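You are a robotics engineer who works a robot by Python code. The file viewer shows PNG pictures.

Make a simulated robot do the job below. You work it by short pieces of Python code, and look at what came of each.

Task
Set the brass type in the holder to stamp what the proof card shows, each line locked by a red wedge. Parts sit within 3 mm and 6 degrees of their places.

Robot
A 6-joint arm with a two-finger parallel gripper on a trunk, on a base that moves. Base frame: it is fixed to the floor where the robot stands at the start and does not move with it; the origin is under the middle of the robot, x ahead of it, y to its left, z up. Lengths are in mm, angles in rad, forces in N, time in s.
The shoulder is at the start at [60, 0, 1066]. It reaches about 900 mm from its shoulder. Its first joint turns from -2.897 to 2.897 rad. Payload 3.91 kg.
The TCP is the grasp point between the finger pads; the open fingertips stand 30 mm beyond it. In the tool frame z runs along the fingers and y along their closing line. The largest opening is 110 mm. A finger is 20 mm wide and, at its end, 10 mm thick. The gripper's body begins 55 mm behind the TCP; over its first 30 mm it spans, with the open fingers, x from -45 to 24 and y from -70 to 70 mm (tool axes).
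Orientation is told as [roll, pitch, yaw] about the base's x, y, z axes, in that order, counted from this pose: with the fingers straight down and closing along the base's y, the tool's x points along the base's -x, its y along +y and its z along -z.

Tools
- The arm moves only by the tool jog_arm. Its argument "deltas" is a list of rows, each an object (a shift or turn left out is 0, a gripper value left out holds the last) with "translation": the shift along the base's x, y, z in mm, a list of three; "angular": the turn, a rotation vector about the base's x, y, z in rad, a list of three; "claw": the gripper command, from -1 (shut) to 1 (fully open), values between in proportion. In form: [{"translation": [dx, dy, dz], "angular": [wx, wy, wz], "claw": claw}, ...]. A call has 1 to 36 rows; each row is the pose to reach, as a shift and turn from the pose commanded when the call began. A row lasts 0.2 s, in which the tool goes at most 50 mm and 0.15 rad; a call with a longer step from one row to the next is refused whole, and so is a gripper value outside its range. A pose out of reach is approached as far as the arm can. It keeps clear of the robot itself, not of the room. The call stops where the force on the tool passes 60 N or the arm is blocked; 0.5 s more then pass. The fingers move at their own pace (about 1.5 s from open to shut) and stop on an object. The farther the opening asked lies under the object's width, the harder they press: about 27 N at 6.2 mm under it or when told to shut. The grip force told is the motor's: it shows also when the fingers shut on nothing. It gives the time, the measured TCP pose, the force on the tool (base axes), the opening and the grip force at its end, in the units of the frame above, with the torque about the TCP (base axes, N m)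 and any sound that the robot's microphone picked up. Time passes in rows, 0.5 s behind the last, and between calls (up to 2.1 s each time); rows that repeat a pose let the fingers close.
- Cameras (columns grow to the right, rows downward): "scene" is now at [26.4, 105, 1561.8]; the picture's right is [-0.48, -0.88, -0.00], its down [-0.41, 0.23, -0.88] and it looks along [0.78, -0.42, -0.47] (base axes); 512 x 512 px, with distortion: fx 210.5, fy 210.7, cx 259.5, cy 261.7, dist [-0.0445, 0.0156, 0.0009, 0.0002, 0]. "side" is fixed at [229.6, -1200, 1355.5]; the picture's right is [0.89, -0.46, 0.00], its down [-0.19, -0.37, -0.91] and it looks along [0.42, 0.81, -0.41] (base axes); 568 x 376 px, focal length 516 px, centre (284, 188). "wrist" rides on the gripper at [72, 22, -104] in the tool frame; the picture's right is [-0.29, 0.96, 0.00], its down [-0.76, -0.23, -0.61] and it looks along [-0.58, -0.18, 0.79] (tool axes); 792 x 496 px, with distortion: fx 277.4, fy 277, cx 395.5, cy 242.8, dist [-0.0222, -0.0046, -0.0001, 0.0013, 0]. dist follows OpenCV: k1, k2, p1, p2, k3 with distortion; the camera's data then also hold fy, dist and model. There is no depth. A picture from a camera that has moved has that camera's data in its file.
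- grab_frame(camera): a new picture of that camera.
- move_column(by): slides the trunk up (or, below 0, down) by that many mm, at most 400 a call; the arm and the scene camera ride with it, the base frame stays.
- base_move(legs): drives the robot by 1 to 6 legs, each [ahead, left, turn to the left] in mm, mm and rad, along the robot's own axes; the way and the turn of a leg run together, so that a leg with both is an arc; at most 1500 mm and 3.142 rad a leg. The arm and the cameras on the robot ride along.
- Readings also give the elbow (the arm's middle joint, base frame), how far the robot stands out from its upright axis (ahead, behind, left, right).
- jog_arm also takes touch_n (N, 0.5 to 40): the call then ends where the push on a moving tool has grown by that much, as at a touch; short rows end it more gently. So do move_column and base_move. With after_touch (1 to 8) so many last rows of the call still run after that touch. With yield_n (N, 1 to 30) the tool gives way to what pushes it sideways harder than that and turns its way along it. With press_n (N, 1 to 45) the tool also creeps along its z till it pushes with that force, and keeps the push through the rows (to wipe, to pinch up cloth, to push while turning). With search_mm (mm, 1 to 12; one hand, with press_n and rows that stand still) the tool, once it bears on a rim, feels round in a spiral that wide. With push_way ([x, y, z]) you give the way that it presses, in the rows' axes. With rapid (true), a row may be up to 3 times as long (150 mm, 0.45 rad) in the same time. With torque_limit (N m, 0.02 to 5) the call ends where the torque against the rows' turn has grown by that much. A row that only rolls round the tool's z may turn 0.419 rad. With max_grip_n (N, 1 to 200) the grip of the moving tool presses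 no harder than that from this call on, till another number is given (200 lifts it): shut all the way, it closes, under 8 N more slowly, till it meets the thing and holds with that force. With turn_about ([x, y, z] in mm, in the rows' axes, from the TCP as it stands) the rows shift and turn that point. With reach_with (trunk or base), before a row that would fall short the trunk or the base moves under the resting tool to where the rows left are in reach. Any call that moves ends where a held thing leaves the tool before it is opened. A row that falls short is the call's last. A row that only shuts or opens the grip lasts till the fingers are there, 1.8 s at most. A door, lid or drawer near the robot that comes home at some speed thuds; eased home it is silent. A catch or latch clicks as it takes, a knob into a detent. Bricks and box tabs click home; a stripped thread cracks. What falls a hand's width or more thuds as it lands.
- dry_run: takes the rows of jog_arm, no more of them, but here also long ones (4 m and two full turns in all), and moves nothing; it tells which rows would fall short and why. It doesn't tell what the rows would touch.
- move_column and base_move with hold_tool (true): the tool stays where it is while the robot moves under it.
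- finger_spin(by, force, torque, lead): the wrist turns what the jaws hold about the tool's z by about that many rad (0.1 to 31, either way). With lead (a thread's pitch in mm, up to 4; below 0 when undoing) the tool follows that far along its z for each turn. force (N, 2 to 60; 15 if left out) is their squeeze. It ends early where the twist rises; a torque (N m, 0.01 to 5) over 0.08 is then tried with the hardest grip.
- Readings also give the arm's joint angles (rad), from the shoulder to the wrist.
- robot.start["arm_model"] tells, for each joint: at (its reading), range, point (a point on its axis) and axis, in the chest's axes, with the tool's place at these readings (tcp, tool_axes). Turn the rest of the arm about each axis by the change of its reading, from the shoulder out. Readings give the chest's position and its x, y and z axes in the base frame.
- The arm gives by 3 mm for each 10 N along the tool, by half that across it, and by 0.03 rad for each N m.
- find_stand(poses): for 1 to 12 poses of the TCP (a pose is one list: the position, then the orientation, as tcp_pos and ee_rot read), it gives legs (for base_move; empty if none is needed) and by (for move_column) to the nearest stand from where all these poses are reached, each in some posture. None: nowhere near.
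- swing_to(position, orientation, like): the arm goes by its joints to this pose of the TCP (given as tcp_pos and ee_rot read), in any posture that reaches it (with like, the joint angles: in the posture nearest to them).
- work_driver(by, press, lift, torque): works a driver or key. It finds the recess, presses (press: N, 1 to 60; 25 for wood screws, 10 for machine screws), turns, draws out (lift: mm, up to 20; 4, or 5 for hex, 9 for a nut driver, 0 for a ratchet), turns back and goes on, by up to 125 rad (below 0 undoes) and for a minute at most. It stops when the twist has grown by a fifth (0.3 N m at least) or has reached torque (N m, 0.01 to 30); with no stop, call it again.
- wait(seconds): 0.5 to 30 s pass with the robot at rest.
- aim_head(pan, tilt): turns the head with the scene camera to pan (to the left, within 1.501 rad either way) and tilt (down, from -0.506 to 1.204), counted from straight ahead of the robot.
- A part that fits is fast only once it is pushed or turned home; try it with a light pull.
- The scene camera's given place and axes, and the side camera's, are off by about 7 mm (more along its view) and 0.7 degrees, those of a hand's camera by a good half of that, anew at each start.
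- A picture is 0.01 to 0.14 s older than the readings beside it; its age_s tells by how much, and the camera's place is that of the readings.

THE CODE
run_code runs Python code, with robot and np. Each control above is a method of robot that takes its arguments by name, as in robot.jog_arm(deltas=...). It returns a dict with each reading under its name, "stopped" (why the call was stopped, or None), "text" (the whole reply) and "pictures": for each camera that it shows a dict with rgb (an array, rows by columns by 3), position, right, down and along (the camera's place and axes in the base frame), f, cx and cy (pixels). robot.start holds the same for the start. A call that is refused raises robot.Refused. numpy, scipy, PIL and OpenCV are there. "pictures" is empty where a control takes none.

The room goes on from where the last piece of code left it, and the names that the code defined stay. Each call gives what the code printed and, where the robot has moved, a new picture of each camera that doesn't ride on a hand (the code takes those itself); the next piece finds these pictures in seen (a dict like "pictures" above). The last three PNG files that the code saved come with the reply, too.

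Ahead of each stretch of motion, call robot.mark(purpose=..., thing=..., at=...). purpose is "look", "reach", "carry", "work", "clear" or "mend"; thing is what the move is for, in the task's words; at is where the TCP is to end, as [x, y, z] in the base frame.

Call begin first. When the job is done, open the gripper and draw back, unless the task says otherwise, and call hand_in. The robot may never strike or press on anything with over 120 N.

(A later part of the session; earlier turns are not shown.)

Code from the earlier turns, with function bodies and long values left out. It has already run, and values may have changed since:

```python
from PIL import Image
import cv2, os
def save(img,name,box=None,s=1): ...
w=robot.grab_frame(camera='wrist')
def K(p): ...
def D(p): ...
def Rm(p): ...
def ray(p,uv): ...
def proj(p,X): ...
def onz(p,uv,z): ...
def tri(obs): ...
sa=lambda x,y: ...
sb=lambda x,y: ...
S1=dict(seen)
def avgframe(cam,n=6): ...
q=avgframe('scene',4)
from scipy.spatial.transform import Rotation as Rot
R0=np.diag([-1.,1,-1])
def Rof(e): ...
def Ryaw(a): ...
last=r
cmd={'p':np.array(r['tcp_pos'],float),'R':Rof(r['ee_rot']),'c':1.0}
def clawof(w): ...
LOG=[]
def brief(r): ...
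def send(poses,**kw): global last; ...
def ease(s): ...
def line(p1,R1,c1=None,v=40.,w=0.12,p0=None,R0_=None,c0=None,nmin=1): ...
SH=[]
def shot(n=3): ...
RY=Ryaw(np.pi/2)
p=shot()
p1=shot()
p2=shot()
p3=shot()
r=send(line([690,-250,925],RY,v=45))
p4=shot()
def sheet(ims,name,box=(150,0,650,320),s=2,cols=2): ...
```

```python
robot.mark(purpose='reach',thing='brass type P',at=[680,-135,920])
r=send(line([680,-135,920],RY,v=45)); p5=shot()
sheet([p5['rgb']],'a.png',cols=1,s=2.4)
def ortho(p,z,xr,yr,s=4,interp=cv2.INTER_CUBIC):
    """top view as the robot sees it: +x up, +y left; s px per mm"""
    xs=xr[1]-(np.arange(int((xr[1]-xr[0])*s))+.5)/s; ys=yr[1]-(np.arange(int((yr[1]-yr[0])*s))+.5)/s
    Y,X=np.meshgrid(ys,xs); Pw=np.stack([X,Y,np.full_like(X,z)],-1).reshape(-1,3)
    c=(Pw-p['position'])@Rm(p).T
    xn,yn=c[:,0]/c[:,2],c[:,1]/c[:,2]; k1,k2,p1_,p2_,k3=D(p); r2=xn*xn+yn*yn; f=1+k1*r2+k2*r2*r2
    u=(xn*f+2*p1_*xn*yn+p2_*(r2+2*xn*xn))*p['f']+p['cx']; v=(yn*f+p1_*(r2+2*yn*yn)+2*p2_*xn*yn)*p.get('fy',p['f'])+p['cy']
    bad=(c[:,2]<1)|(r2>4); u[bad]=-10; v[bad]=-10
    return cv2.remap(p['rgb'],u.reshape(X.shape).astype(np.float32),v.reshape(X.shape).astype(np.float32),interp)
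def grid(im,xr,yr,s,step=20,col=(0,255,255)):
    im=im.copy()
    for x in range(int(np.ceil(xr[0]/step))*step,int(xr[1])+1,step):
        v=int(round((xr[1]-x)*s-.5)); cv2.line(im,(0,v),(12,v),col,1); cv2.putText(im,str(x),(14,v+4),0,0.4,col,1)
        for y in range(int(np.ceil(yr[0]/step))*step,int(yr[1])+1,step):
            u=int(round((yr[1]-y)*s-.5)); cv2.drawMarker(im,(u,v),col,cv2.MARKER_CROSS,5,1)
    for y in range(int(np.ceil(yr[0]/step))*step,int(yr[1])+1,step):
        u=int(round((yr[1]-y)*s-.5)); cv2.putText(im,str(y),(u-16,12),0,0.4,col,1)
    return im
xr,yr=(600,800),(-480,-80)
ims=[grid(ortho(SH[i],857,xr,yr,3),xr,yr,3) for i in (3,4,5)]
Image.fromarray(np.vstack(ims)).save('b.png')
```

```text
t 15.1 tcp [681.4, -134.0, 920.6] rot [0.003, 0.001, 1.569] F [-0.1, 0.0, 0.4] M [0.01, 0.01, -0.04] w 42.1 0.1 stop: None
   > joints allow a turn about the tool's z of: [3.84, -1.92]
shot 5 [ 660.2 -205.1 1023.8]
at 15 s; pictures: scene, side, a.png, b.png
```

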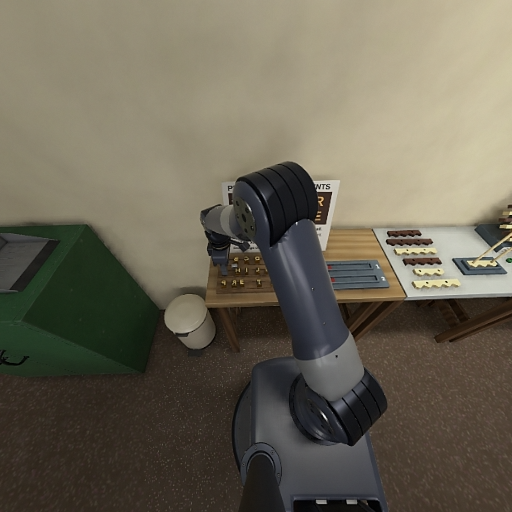

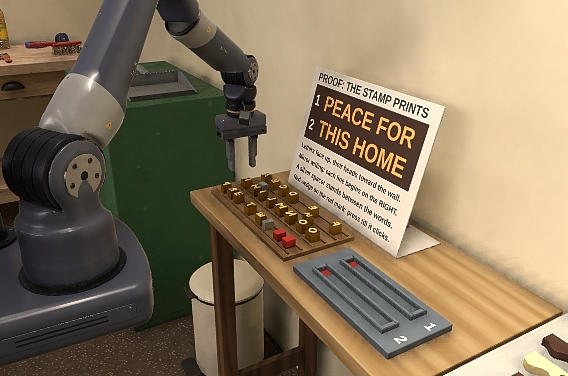

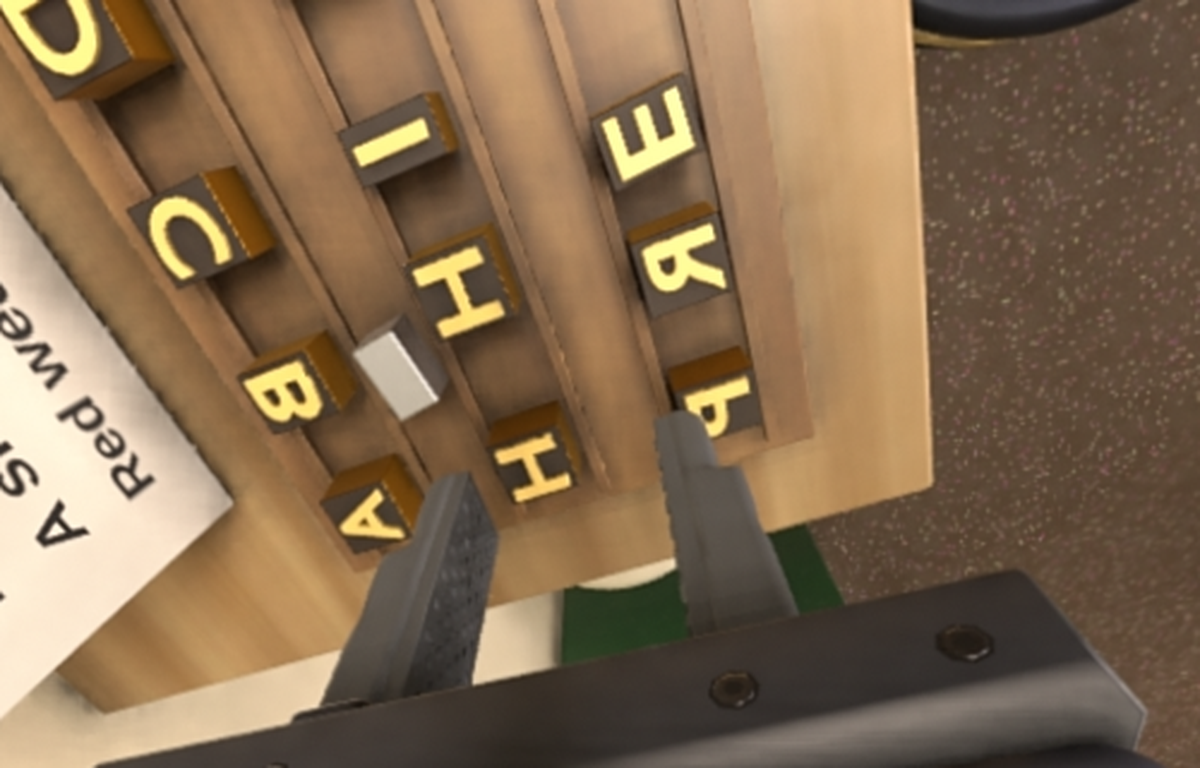

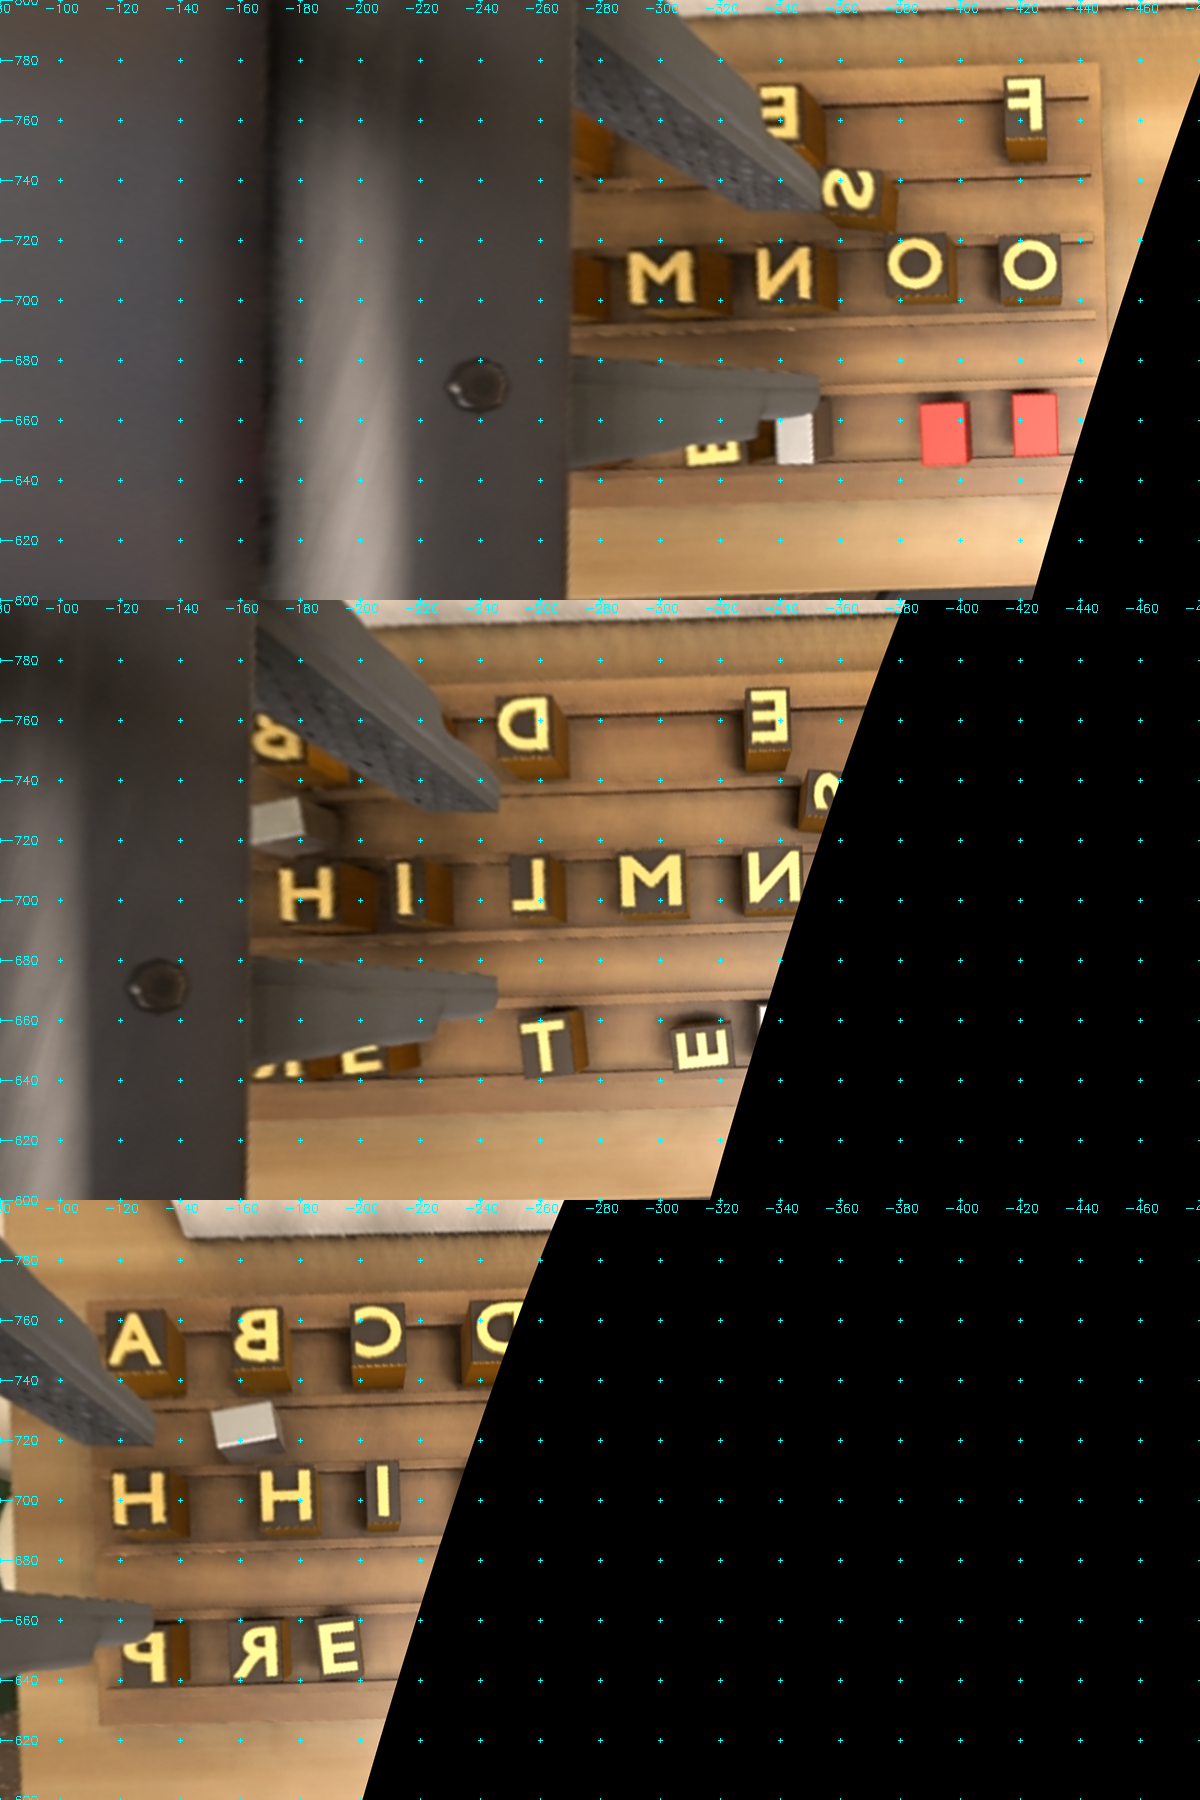

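```python
# camera in tool frame as given
def toolR(e): return Rof(e)@R0
for p in SH:
    Rt=toolR(p['rot']); print((p['position']-p['tcp'])@Rt, (Rm(p)@Rt).round(4).tolist())
w0=w['pictures']['wrist']; Rt=toolR(robot.start['ee_rot']); print((w0['position']-robot.start['tcp_pos'])@Rt,(Rm(w0)@Rt).round(4).tolist())
Cn=np.array([72,22,-104.]); Rn=Rot.from_matrix(np.mean([Rm(p)@toolR(p['rot']) for p in SH],0)).as_matrix()
def toolcam(C=Cn,R=Rn):
    q={k:SH[0][k] for k in('f','fy','cx','cy','dist')}; q.update(position=C,right=R[0],down=R[1],along=R[2]); return q
def zoom(img,box,s,pts=None,lines=None):
    im=np.array(Image.fromarray(img).crop(box).resize((int((box[2]-box[0])*s),int((box[3]-box[1])*s)),Image.BICUBIC))
    f=lambda u:(int(round(((u[0]+.5-box[0])*s-.5)*16)),int(round(((u[1]+.5-box[1])*s-.5)*16)))
    if pts is not None:
        for u in pts: cv2.circle(im,f(u),32,(255,0,255),1,cv2.LINE_AA,4)
    if lines is not None:
        for L in lines:
            for a,b in zip(L[:-1],L[1:]): cv2.line(im,f(a),f(b),(0,255,0),1,cv2.LINE_AA,4)
    return im
def fingerlines(q,wd):
    L=[]
    for sg in(1,-1):
        y0=sg*wd/2;y1=sg*(wd/2+10)
        L.append(proj(q,[[10,y0,30],[10,y1,30],[-10,y1,30],[-10,y0,30],[10,y0,30],[10,y0,-50]]))
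        L.append(proj(q,[[-10,y0,30],[-10,y0,-50]]))
    return L
q=toolcam()
Image.fromarray(zoom(SH[1]['rgb'],(260,150,500,310),5,lines=fingerlines(q,42.1))).save('a.png')
Image.fromarray(zoom(SH[1]['rgb'],(260,150,500,310),5)).save('b.png')
Image.fromarray(np.hstack([zoom(w0['rgb'],(190,190,320,330),5,lines=fingerlines(q,109.7)),zoom(w0['rgb'],(470,130,600,270),5,lines=fingerlines(q,109.7))])).save('c.png')
```

```text
[  72.23   20.38 -103.73] [[-0.2902, 0.9569, -0.0006], [-0.76, -0.2308, -0.6075], [-0.5814, -0.1758, 0.7943]]
[  71.17   21.44 -103.88] [[-0.2915, 0.9566, -0.0009], [-0.7613, -0.2325, -0.6053], [-0.5792, -0.1757, 0.796]]
[  70.68   20.44 -103.14] [[-0.2901, 0.957, -0.0], [-0.7597, -0.2303, -0.6081], [-0.5821, -0.1764, 0.7938]]
[  70.84   22.78 -105.55] [[-0.2909, 0.9567, -0.0015], [-0.7602, -0.232, -0.6067], [-0.5808, -0.1755, 0.7949]]
[  73.34   20.87 -104.31] [[-0.2905, 0.9569, -0.0018], [-0.7607, -0.2321, -0.6062], [-0.5804, -0.1748, 0.7953]]
[  71.24   21.38 -103.07] [[-0.2926, 0.9563, -0.0002], [-0.7586, -0.2322, -0.6088], [-0.5822, -0.1779, 0.7934]]
[  72.62   23.03 -104.38] [[-0.2886, 0.9574, -0.0016], [-0.7589, -0.2298, -0.6092], [-0.5838, -0.1747, 0.7929]]
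at 15 s; pictures: a.png, b.png, c.png
```

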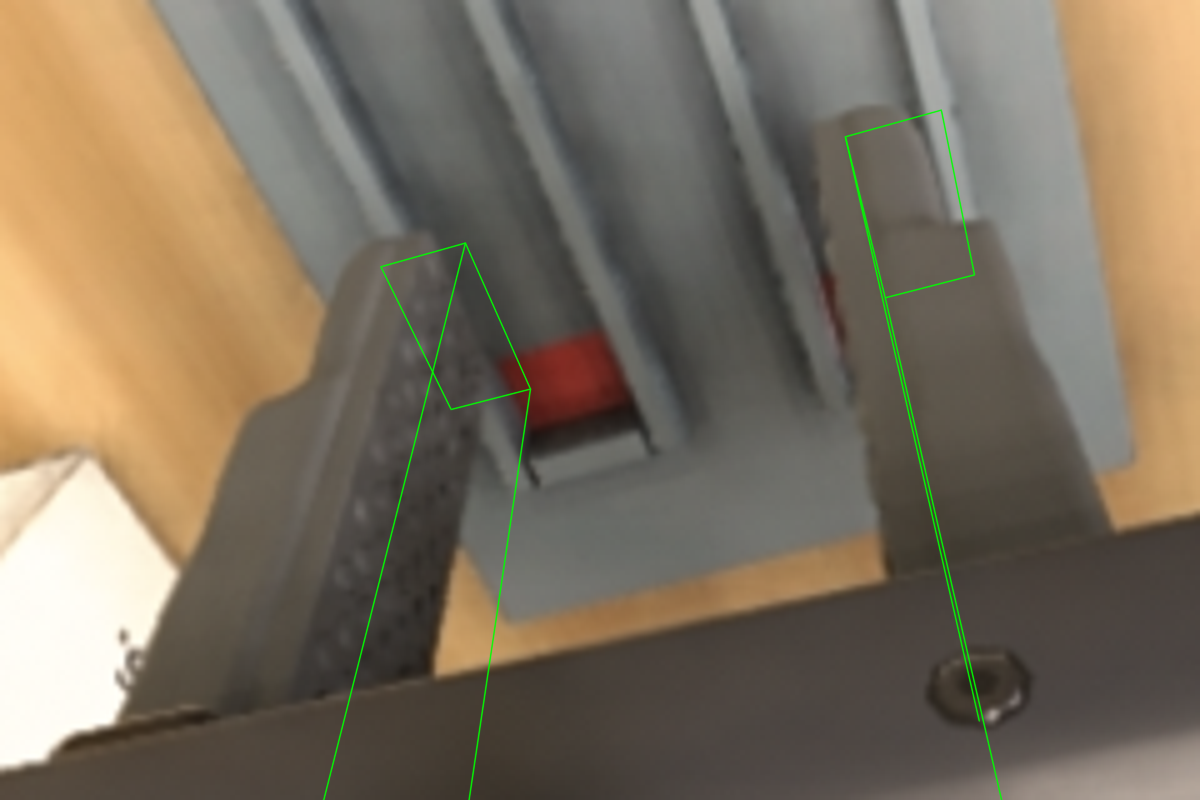

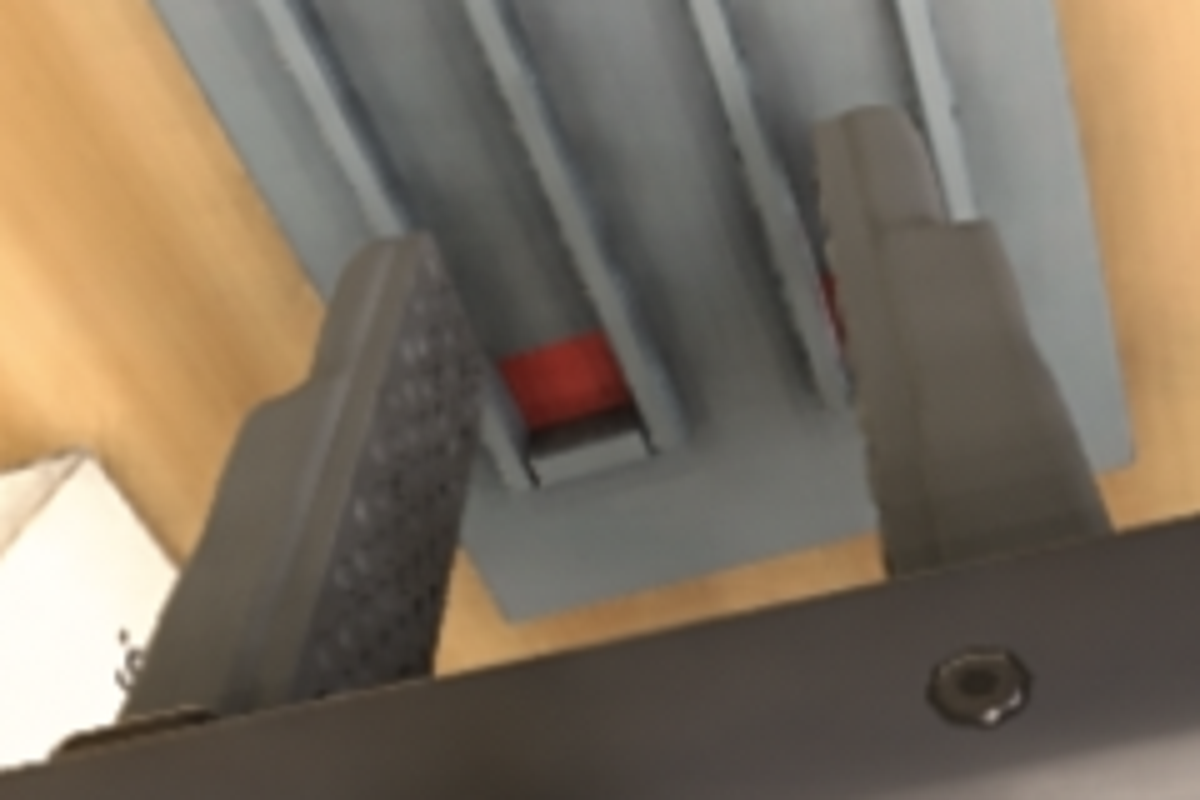

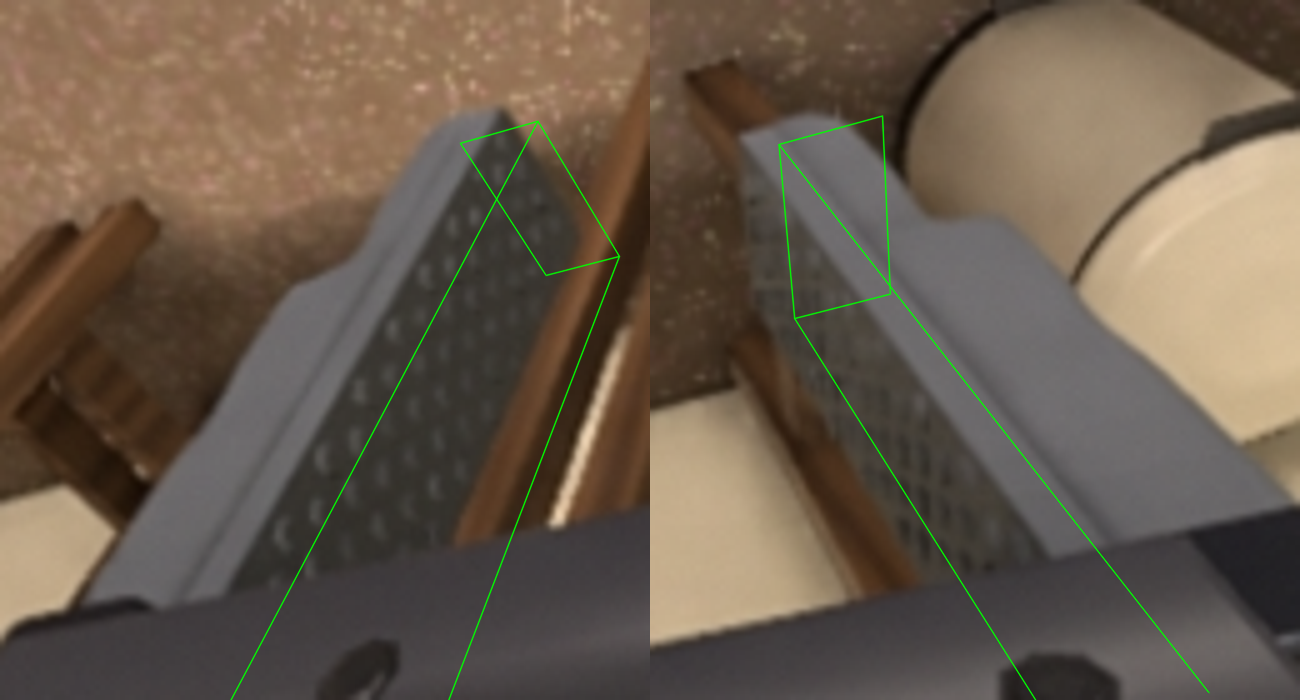

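```python
from scipy.optimize import least_squares
# mask of the gripper in the wrist picture (opening 42)
def gmask():
    m=np.full((496,792),255,np.uint8)
    cv2.fillPoly(m,[np.array([[140,385],[185,310],[268,290],[300,226],[328,190],[350,190],[364,222],[353,281],[431,263],[417,170],[442,164],[463,190],[488,250],[580,232],[635,295],[750,440],[750,496],[80,496]])],0)
    return m
GM=gmask()
def o2w(uv,xr,yr,s,z): return np.c_[xr[1]-(uv[:,1]+.5)/s, yr[1]-(uv[:,0]+.5)/s, np.full(len(uv),z)]
def matches(pa,pb,z,xr,yr,s,half=10,srch=16,thr=0.9,maxn=150):
    A=cv2.cvtColor(ortho(pa,z,xr,yr,s),cv2.COLOR_RGB2GRAY);B=cv2.cvtColor(ortho(pb,z,xr,yr,s),cv2.COLOR_RGB2GRAY)
    ma=ortho(dict(pa,rgb=pa.get('mask',GM)),z,xr,yr,s,cv2.INTER_NEAREST);mb=ortho(dict(pb,rgb=pb.get('mask',GM)),z,xr,yr,s,cv2.INTER_NEAREST)
    m=cv2.erode(ma&mb,np.ones((2*half+5,2*half+5),np.uint8))
    A=cv2.GaussianBlur(A,(0,0),1.);B=cv2.GaussianBlur(B,(0,0),1.)
    pts=cv2.goodFeaturesToTrack(A,maxn,0.03,half,mask=m,blockSize=half|1)
    out=[]
    if pts is None: return out
    for u,v in pts.reshape(-1,2).astype(int):
        h=half;g=half+srch
        if u<g or v<g or u+g>=A.shape[1] or v+g>=A.shape[0]: continue
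        c=cv2.matchTemplate(B[v-g:v+g+1,u-g:u+g+1],A[v-h:v+h+1,u-h:u+h+1],cv2.TM_CCOEFF_NORMED)
        j,i=np.unravel_index(c.argmax(),c.shape)
        if c[j,i]<thr or i in(0,2*srch) or j in(0,2*srch): continue
        n=c[j-1:j+2,i-1:i+2].astype(float); gx=(n[1,2]-n[1,0])/2; gy=(n[2,1]-n[0,1])/2
        H=np.array([[n[1,2]-2*n[1,1]+n[1,0],(n[2,2]-n[2,0]-n[0,2]+n[0,0])/4],[0,n[2,1]-2*n[1,1]+n[0,1]]]);H[1,0]=H[0,1]
        ev=np.linalg.eigvalsh(-H)
        if ev[0]<0.15*ev[1] or ev[0]<=0: continue
        d=-np.linalg.solve(H,[gx,gy])
        if abs(d).max()>1: continue
        ua=proj(pa,o2w(np.array([[u,v]]),xr,yr,s,z))[0]; ub=proj(pb,o2w(np.array([[u+i-srch+d[0],v+j-srch+d[1]]]),xr,yr,s,z))[0]
        out.append((ua,ub))
    return out
M=[]
for a in range(6):
    for b in range(a+1,min(a+3,6)):
        m1=matches(SH[a],SH[b],850,(590,900),(-800,-80),2.5,half=12,srch=30,thr=0.9)
        m2=matches(SH[a],SH[b],0,(-700,560),(-900,700),0.35,half=10,srch=12,thr=0.8,maxn=60)
        print(a,b,len(m1),len(m2))
        M+=[(a,b,x,y,0) for x,y in m1]+[(a,b,x,y,1) for x,y in m2]
for a,b,x,y,k in M:
    if k==0: print(a,b,*tri([(SH[a],x),(SH[b],y)]))
```

```text
0 1 1 9
0 2 0 29
1 2 1 41
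1 3 0 38
2 3 7 39
2 4 0 41
3 4 12 8
3 5 0 5
4 5 13 4
0 1 [ 706.83 -660.46  838.39] [1.0, 1.0]
1 2 [ 721.74 -538.16  831.54] [0.7, 0.7]
2 3 [ 828.13 -421.17  841.89] [0.4, 0.4]
2 3 [ 717.   -426.36  850.12] [0.7, 0.7]
2 3 [ 711.49 -419.43  849.95] [0.7, 0.7]
2 3 [ 717.06 -419.88  850.  ] [0.7, 0.7]
2 3 [ 711.11 -425.97  850.18] [0.6, 0.6]
2 3 [ 712.23 -386.74  850.05] [0.7, 0.7]
2 3 [ 714.38 -430.03  849.63] [0.7, 0.7]
3 4 [ 716.71 -345.7   851.34] [0.7, 0.7]
3 4 [ 701.77 -332.02  851.78] [0.5, 0.5]
3 4 [ 700.93 -289.33  851.85] [0.5, 0.5]
3 4 [ 701.79 -306.1   851.5 ] [0.5, 0.5]
3 4 [ 714.66 -287.13  852.01] [0.6, 0.6]
3 4 [ 717.5  -331.3   851.85] [0.6, 0.6]
3 4 [ 711.93 -296.01  851.73] [0.6, 0.6]
3 4 [ 715.19 -304.81  851.29] [0.7, 0.7]
3 4 [ 709.16 -335.22  851.8 ] [0.6, 0.6]
3 4 [ 710.01 -342.    851.93] [0.5, 0.5]
3 4 [ 708.77 -300.54  852.  ] [0.6, 0.6]
3 4 [ 708.04 -291.92  851.58] [0.6, 0.6]
4 5 [ 698.45 -208.54  846.  ] [0.0, 0.0]
4 5 [ 714.3  -207.37  846.05] [0.1, 0.1]
4 5 [ 707.74 -176.58  846.42] [0.0, 0.0]
4 5 [ 712.21 -179.63  846.1 ] [0.1, 0.1]
4 5 [ 700.41 -176.66  846.53] [0.0, 0.0]
4 5 [ 710.99 -166.65  846.76] [0.0, 0.0]
4 5 [ 707.77 -170.37  846.31] [0.0, 0.0]
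4 5 [ 695.53 -180.19  846.35] [0.0, 0.0]
4 5 [ 700.48 -170.32  846.26] [0.0, 0.0]
4 5 [ 693.38 -183.52  865.25] [0.2, 0.2]
4 5 [ 727.7  -167.86  842.8 ] [0.1, 0.1]
4 5 [ 737.54 -165.86  842.23] [0.3, 0.3]
4 5 [ 768.76 -242.74  845.49] [0.3, 0.3]
at 15 s; pictures: none, as the robot has not moved
```

```python
zb=lambda box,s,x,y:(box[0]+(x+.5)/s-.5,box[1]+(y+.5)/s-.5)
b1=(260,150);b2=(190,190);b3=(470,130)
FP=[((10,-21.05,30),zb(b1,5,428,233)),((-10,-21.05,30),zb(b1,5,487,368)),((10,21.05,30),zb(b1,5,814,127)),
    ((10,-54.85,30),zb(b2,5,500,108)),((-10,-54.85,30),zb(b2,5,580,238)),((10,54.85,30),zb(b3,5,91,133)),((-10,54.85,30),zb(b3,5,102,300))]
FL=[((10,-21.05),zb(b1,5,295,700)),((-10,-21.05),zb(b1,5,433,675)),((10,21.05),zb(b1,5,887,578)),
    ((10,-54.85),zb(b2,5,228,592)),((-10,-54.85),zb(b2,5,455,545)),((10,54.85),zb(b3,5,402,556)),((-10,54.85),zb(b3,5,272,590))]
def mkcam(p,tp,tR,C,R):
    q=dict(p); Rt=tR@R0; Rc=R@Rt.T
    q.update(position=tp+Rt@C,right=Rc[0],down=Rc[1],along=Rc[2]); return q
def nrm(p,uv):
    return cv2.undistortPointsIter(np.array(uv,float).reshape(-1,1,2),K(p),D(p),None,None,(3,50,1e-9)).reshape(-1,2)
def pairres(qa,qb,na,nb,z=None):
    da=np.c_[na,np.ones(len(na))]@Rm(qa); db=np.c_[nb,np.ones(len(nb))]@Rm(qb)
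    if z is None:
        t=qb['position']-qa['position']; n=np.cross(da,t); n/=np.linalg.norm(n,axis=1)[:,None]
        return (n*db).sum(1)/np.linalg.norm(db,axis=1)*277
    X=qa['position']+da*((z-qa['position'][2])/da[:,2])[:,None]
    c=(X-qb['position'])@Rm(qb).T
    return ((c[:,:2]/c[:,2:]-nb)*277).ravel()
G={}
for a,b,x,y,k in M:
    if k==0:
        X,_=tri([(SH[a],x),(SH[b],y)]); k=2 if (845<X[2]<853 and X[1]>-440) else 0
    G.setdefault((a,b,k),[]).append((x,y))
G={k:(nrm(SH[0],[v[0] for v in L]),nrm(SH[0],[v[1] for v in L])) for k,L in G.items()}
def unpack(x):
    C=Cn+x[:3]; R=Rot.from_rotvec(x[3:6]).as_matrix()@Rn; off=x[6:9]; offr=x[9:12]; zt=x[12]; qs=[];tp=[]
    for i in range(6):
        d=x[15+6*i:21+6*i]; p=SH[i]['cmd']['p']+off+d[:3]; Rr=Rot.from_rotvec(d[3:]+offr).as_matrix()@SH[i]['cmd']['R']
        qs.append(mkcam(SH[i],p,Rr,C,R)); tp.append((p,Rr))
    return C,R,qs,tp,zt
def res(x,parts=False):
    C,R,qs,tp,zt=unpack(x); q=toolcam(C,R); o={}
    o['prior']=np.r_[x[:3]/4,x[3:6]/0.007,x[13]/0.7,x[14]/1.0]
    hw=10+x[13]
    o['fp']=np.concatenate([(proj(q,(np.sign(X[0])*hw,X[1],X[2]+x[14]))[0]-uv)/0.6 for X,uv in FP])
    fl=[]
    for (fx,fy),uv in FL:
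        d=ray(q,uv)[0]; n=np.cross(d,[0,0,1]); n/=np.linalg.norm(n); fl.append(n@(np.array([np.sign(fx)*hw,fy,0])-C)/0.3)
    o['fl']=np.array(fl)
    o['pose']=np.concatenate([np.r_[x[15+6*i:18+6*i]/0.4,x[18+6*i:21+6*i]/0.0015] for i in range(6)])
    rd=[]
    for i in range(6):
        p,Rr=tp[i]; qn=mkcam(SH[i],p,Rr,Cn,Rn)
        rd+=[(p-SH[i]['tcp'])/0.7,Rot.from_matrix(Rr@Rof(SH[i]['rot']).T).as_rotvec()/0.0012,(qn['position']-SH[i]['position'])/0.7]
    o['read']=np.concatenate(rd)
    for (a,b,k),(na,nb) in G.items(): o[(a,b,k)]=pairres(qs[a],qs[b],na,nb,[None,0,zt][k])/(0.4 if k==1 else 0.3)
    return o if parts else np.concatenate(list(o.values()))
x0=np.zeros(51);x0[12]=849
sol=least_squares(res,x0,loss='cauchy',f_scale=2,x_scale=np.r_[[1]*3,[.003]*3,[1]*3,[.003]*3,1,1,1,([1]*3+[.003]*3)*6])
x=sol.x; np.set_printoptions(precision=3)
print(x[:15]); print(x[15:].reshape(6,6))
print(np.sqrt(np.diag(np.linalg.inv(sol.jac.T@sol.jac)))[:15])
for k,v in res(x,True).items(): print(k,len(v),np.median(abs(v)).round(2),abs(v).max().round(2))
CC,RC,QS,TP,ZT=unpack(x)
```

```text
[ -2.281   2.658  -1.722  -0.002  -0.007   0.006   1.685   0.764   0.656   0.      0.002  -0.002 850.479  -0.584  -0.406]
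[[ 0.026 -0.029 -0.183  0.002  0.001  0.   ]
 [-0.249  0.036 -0.01   0.001 -0.    -0.   ]
 [ 0.04  -0.149 -0.05  -0.001  0.    -0.   ]
 [ 0.162  0.576  0.18   0.001 -0.     0.   ]
 [ 0.158 -0.436  0.093 -0.002 -0.     0.   ]
 [-0.153  0.095 -0.029 -0.002  0.    -0.   ]]
[0.267 0.25  1.067 0.001 0.001 0.001 0.314 0.314 0.295 0.001 0.001 0.001 1.096 0.15  0.997]
prior 8 0.62 0.97
fp 14 0.68 2.23
fl 7 0.86 1.89
pose 36 0.23 1.44
read 54 0.67 1.92
(0, 1, 0) 1 0.12 0.12
(0, 1, 1) 18 15.55 33.59
(0, 2, 1) 58 0.25 5.31
(1, 2, 0) 1 0.74 0.74
(1, 2, 1) 82 0.19 1.75
(1, 3, 1) 76 0.2 1.26
(2, 3, 0) 1 0.33 0.33
(2, 3, 2) 12 0.37 1.71
(2, 3, 1) 78 0.11 0.71
(2, 4, 1) 82 0.15 3.94
(3, 4, 2) 24 0.59 2.4
(3, 4, 1) 16 0.14 21.7
(3, 5, 1) 10 0.19 0.32
(4, 5, 2) 20 0.41 1.17
(4, 5, 0) 3 1.59 2.37
(4, 5, 1) 8 0.03 0.12
at 15 s; pictures: none, as the robot has not moved
```

```python
OFF=x[6:9].copy(); OFFR=x[9:12].copy()
xr,yr=(620,780),(-600,-470)
Image.fromarray(grid(ortho(QS[2],835,xr,yr,7),xr,yr,7,10)).save('a.png')
xr,yr=(620,780),(-770,-590)
Image.fromarray(grid(ortho(QS[0],835,xr,yr,6),xr,yr,6,10)).save('b.png')
xr,yr=(620,780),(-720,-500)
Image.fromarray(grid(ortho(QS[1],835,xr,yr,6),xr,yr,6,10)).save('c.png')
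for a,b,u,v,k in M:
    if k==0 and b<3: print(a,b,*tri([(QS[a],u),(QS[b],v)]))
```

```text
0 1 [ 701.954 -658.504  842.596] [0.0, 0.0]
1 2 [ 717.193 -536.814  834.799] [0.1, 0.1]
at 15 s; pictures: a.png, b.png, c.png
```

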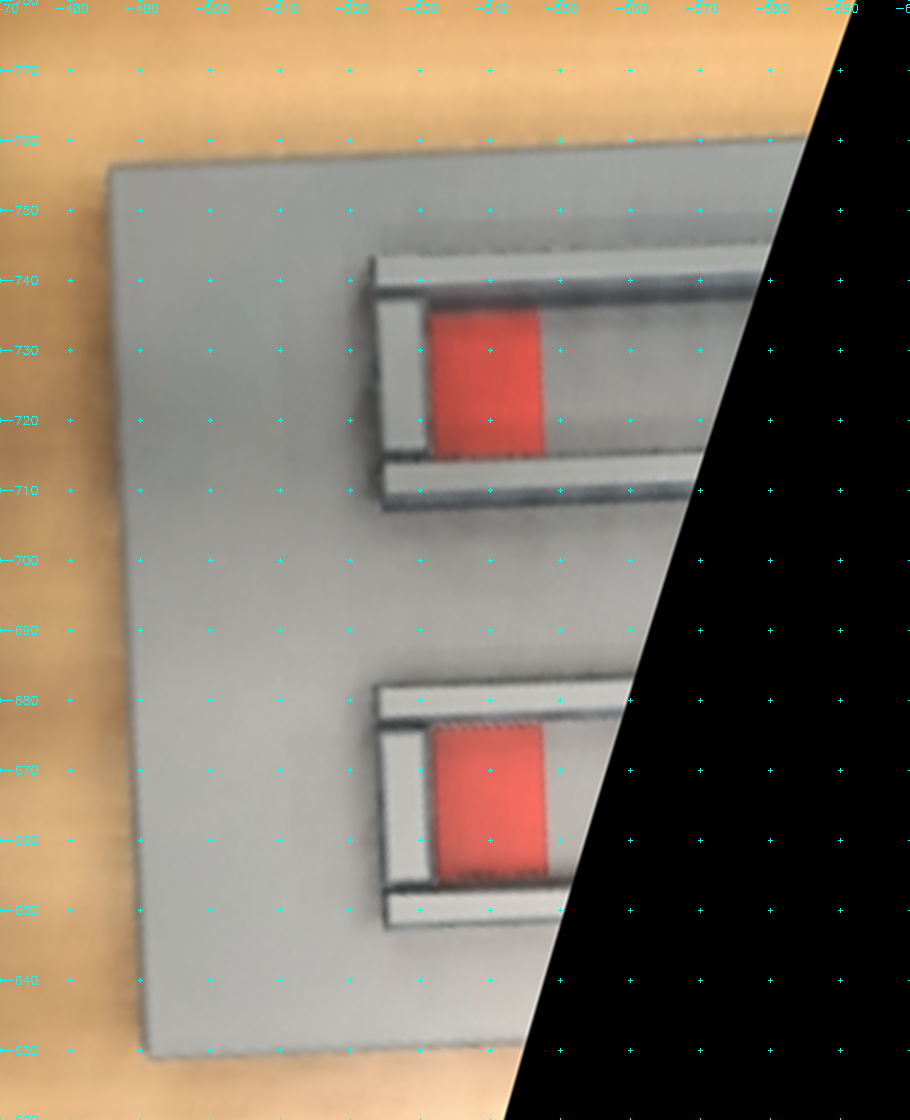

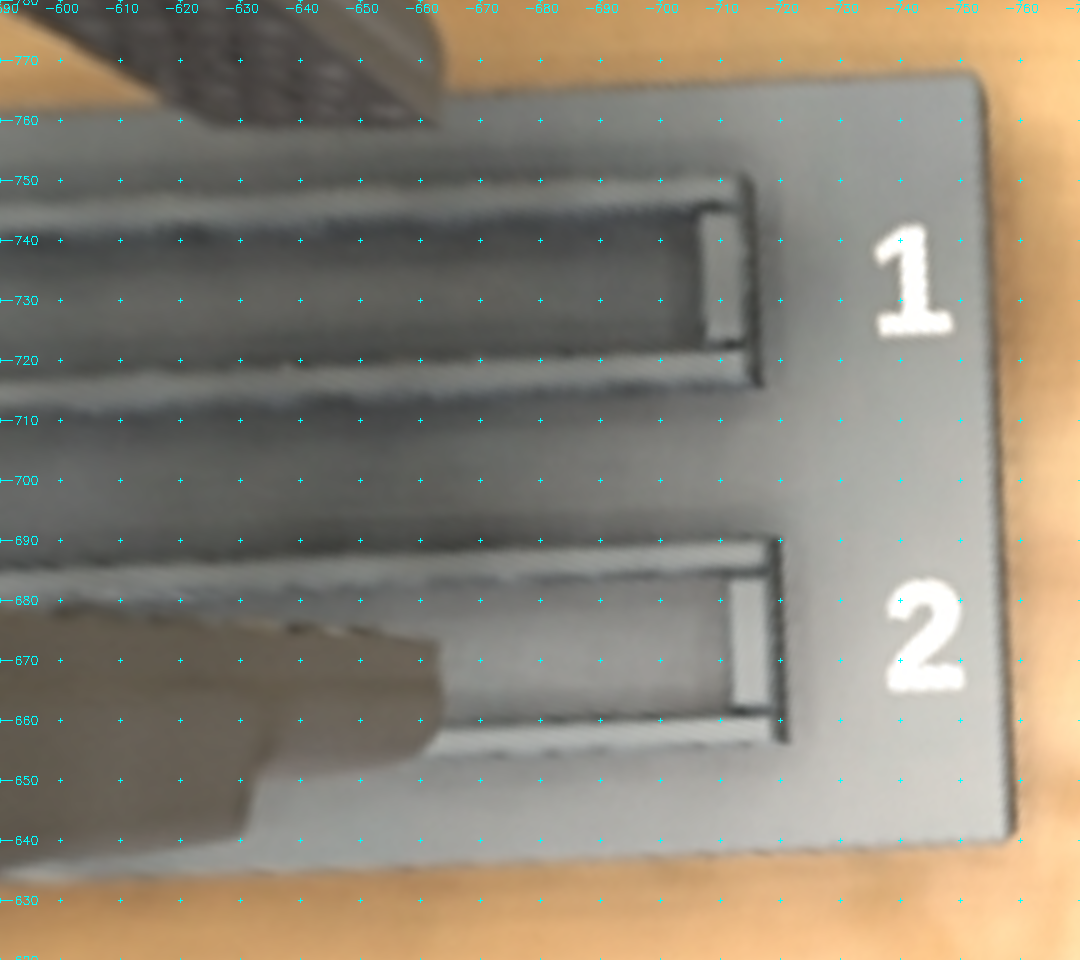

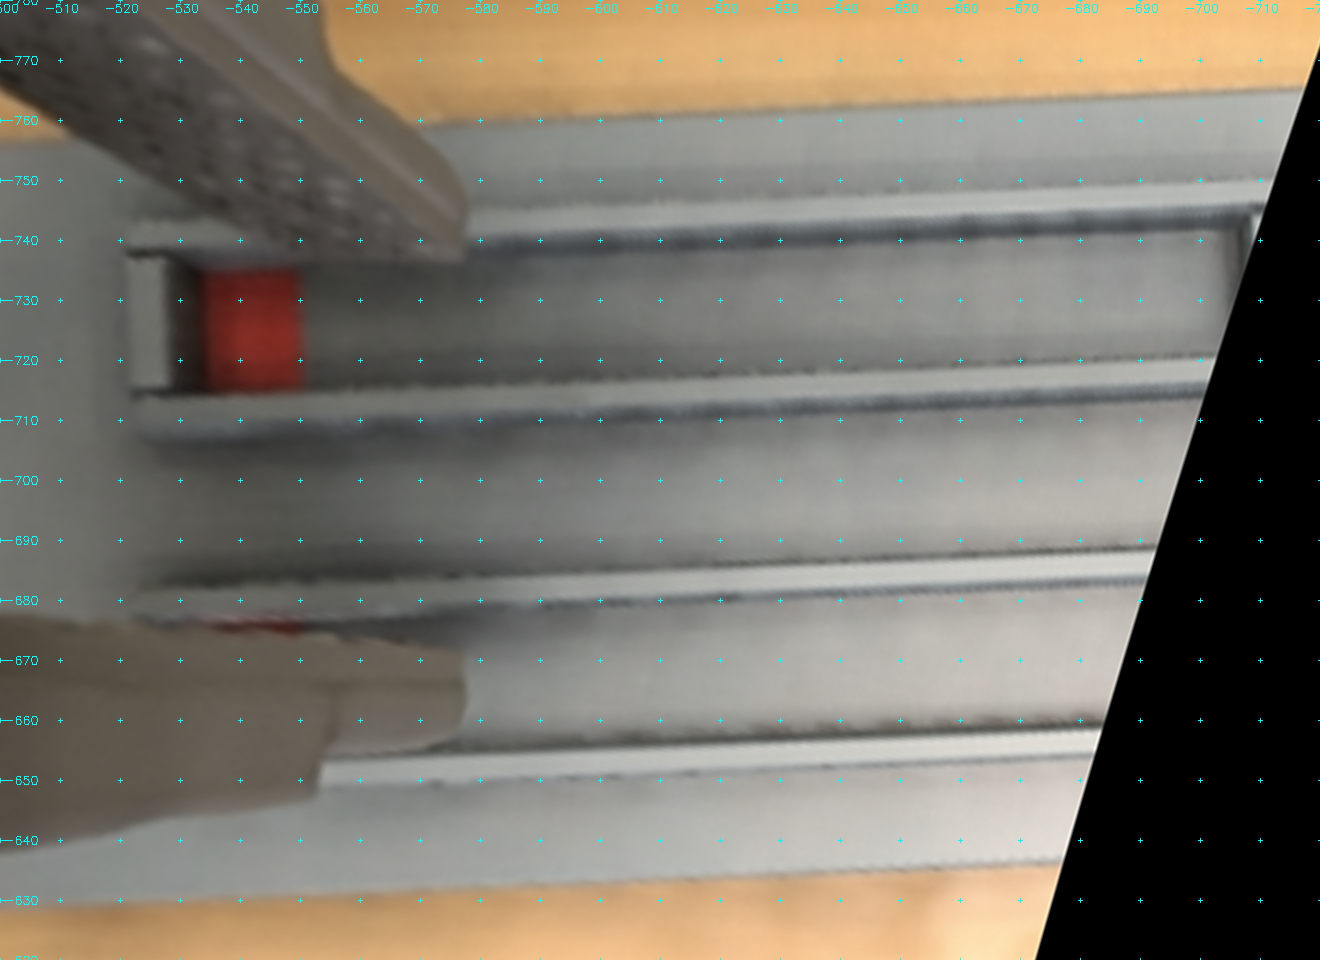

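```python
xr,yr=(630,770),(-250,-100)
Image.fromarray(grid(ortho(QS[5],ZT,xr,yr,8),xr,yr,8,10)).save('a.png')
xr,yr=(630,780),(-370,-230)
Image.fromarray(grid(ortho(QS[4],ZT,xr,yr,8),xr,yr,8,10)).save('b.png')
xr,yr=(630,780),(-450,-300)
Image.fromarray(grid(ortho(QS[3],ZT,xr,yr,8),xr,yr,8,10)).save('c.png')
```

```text
at 15 s; pictures: a.png, b.png, c.png
```

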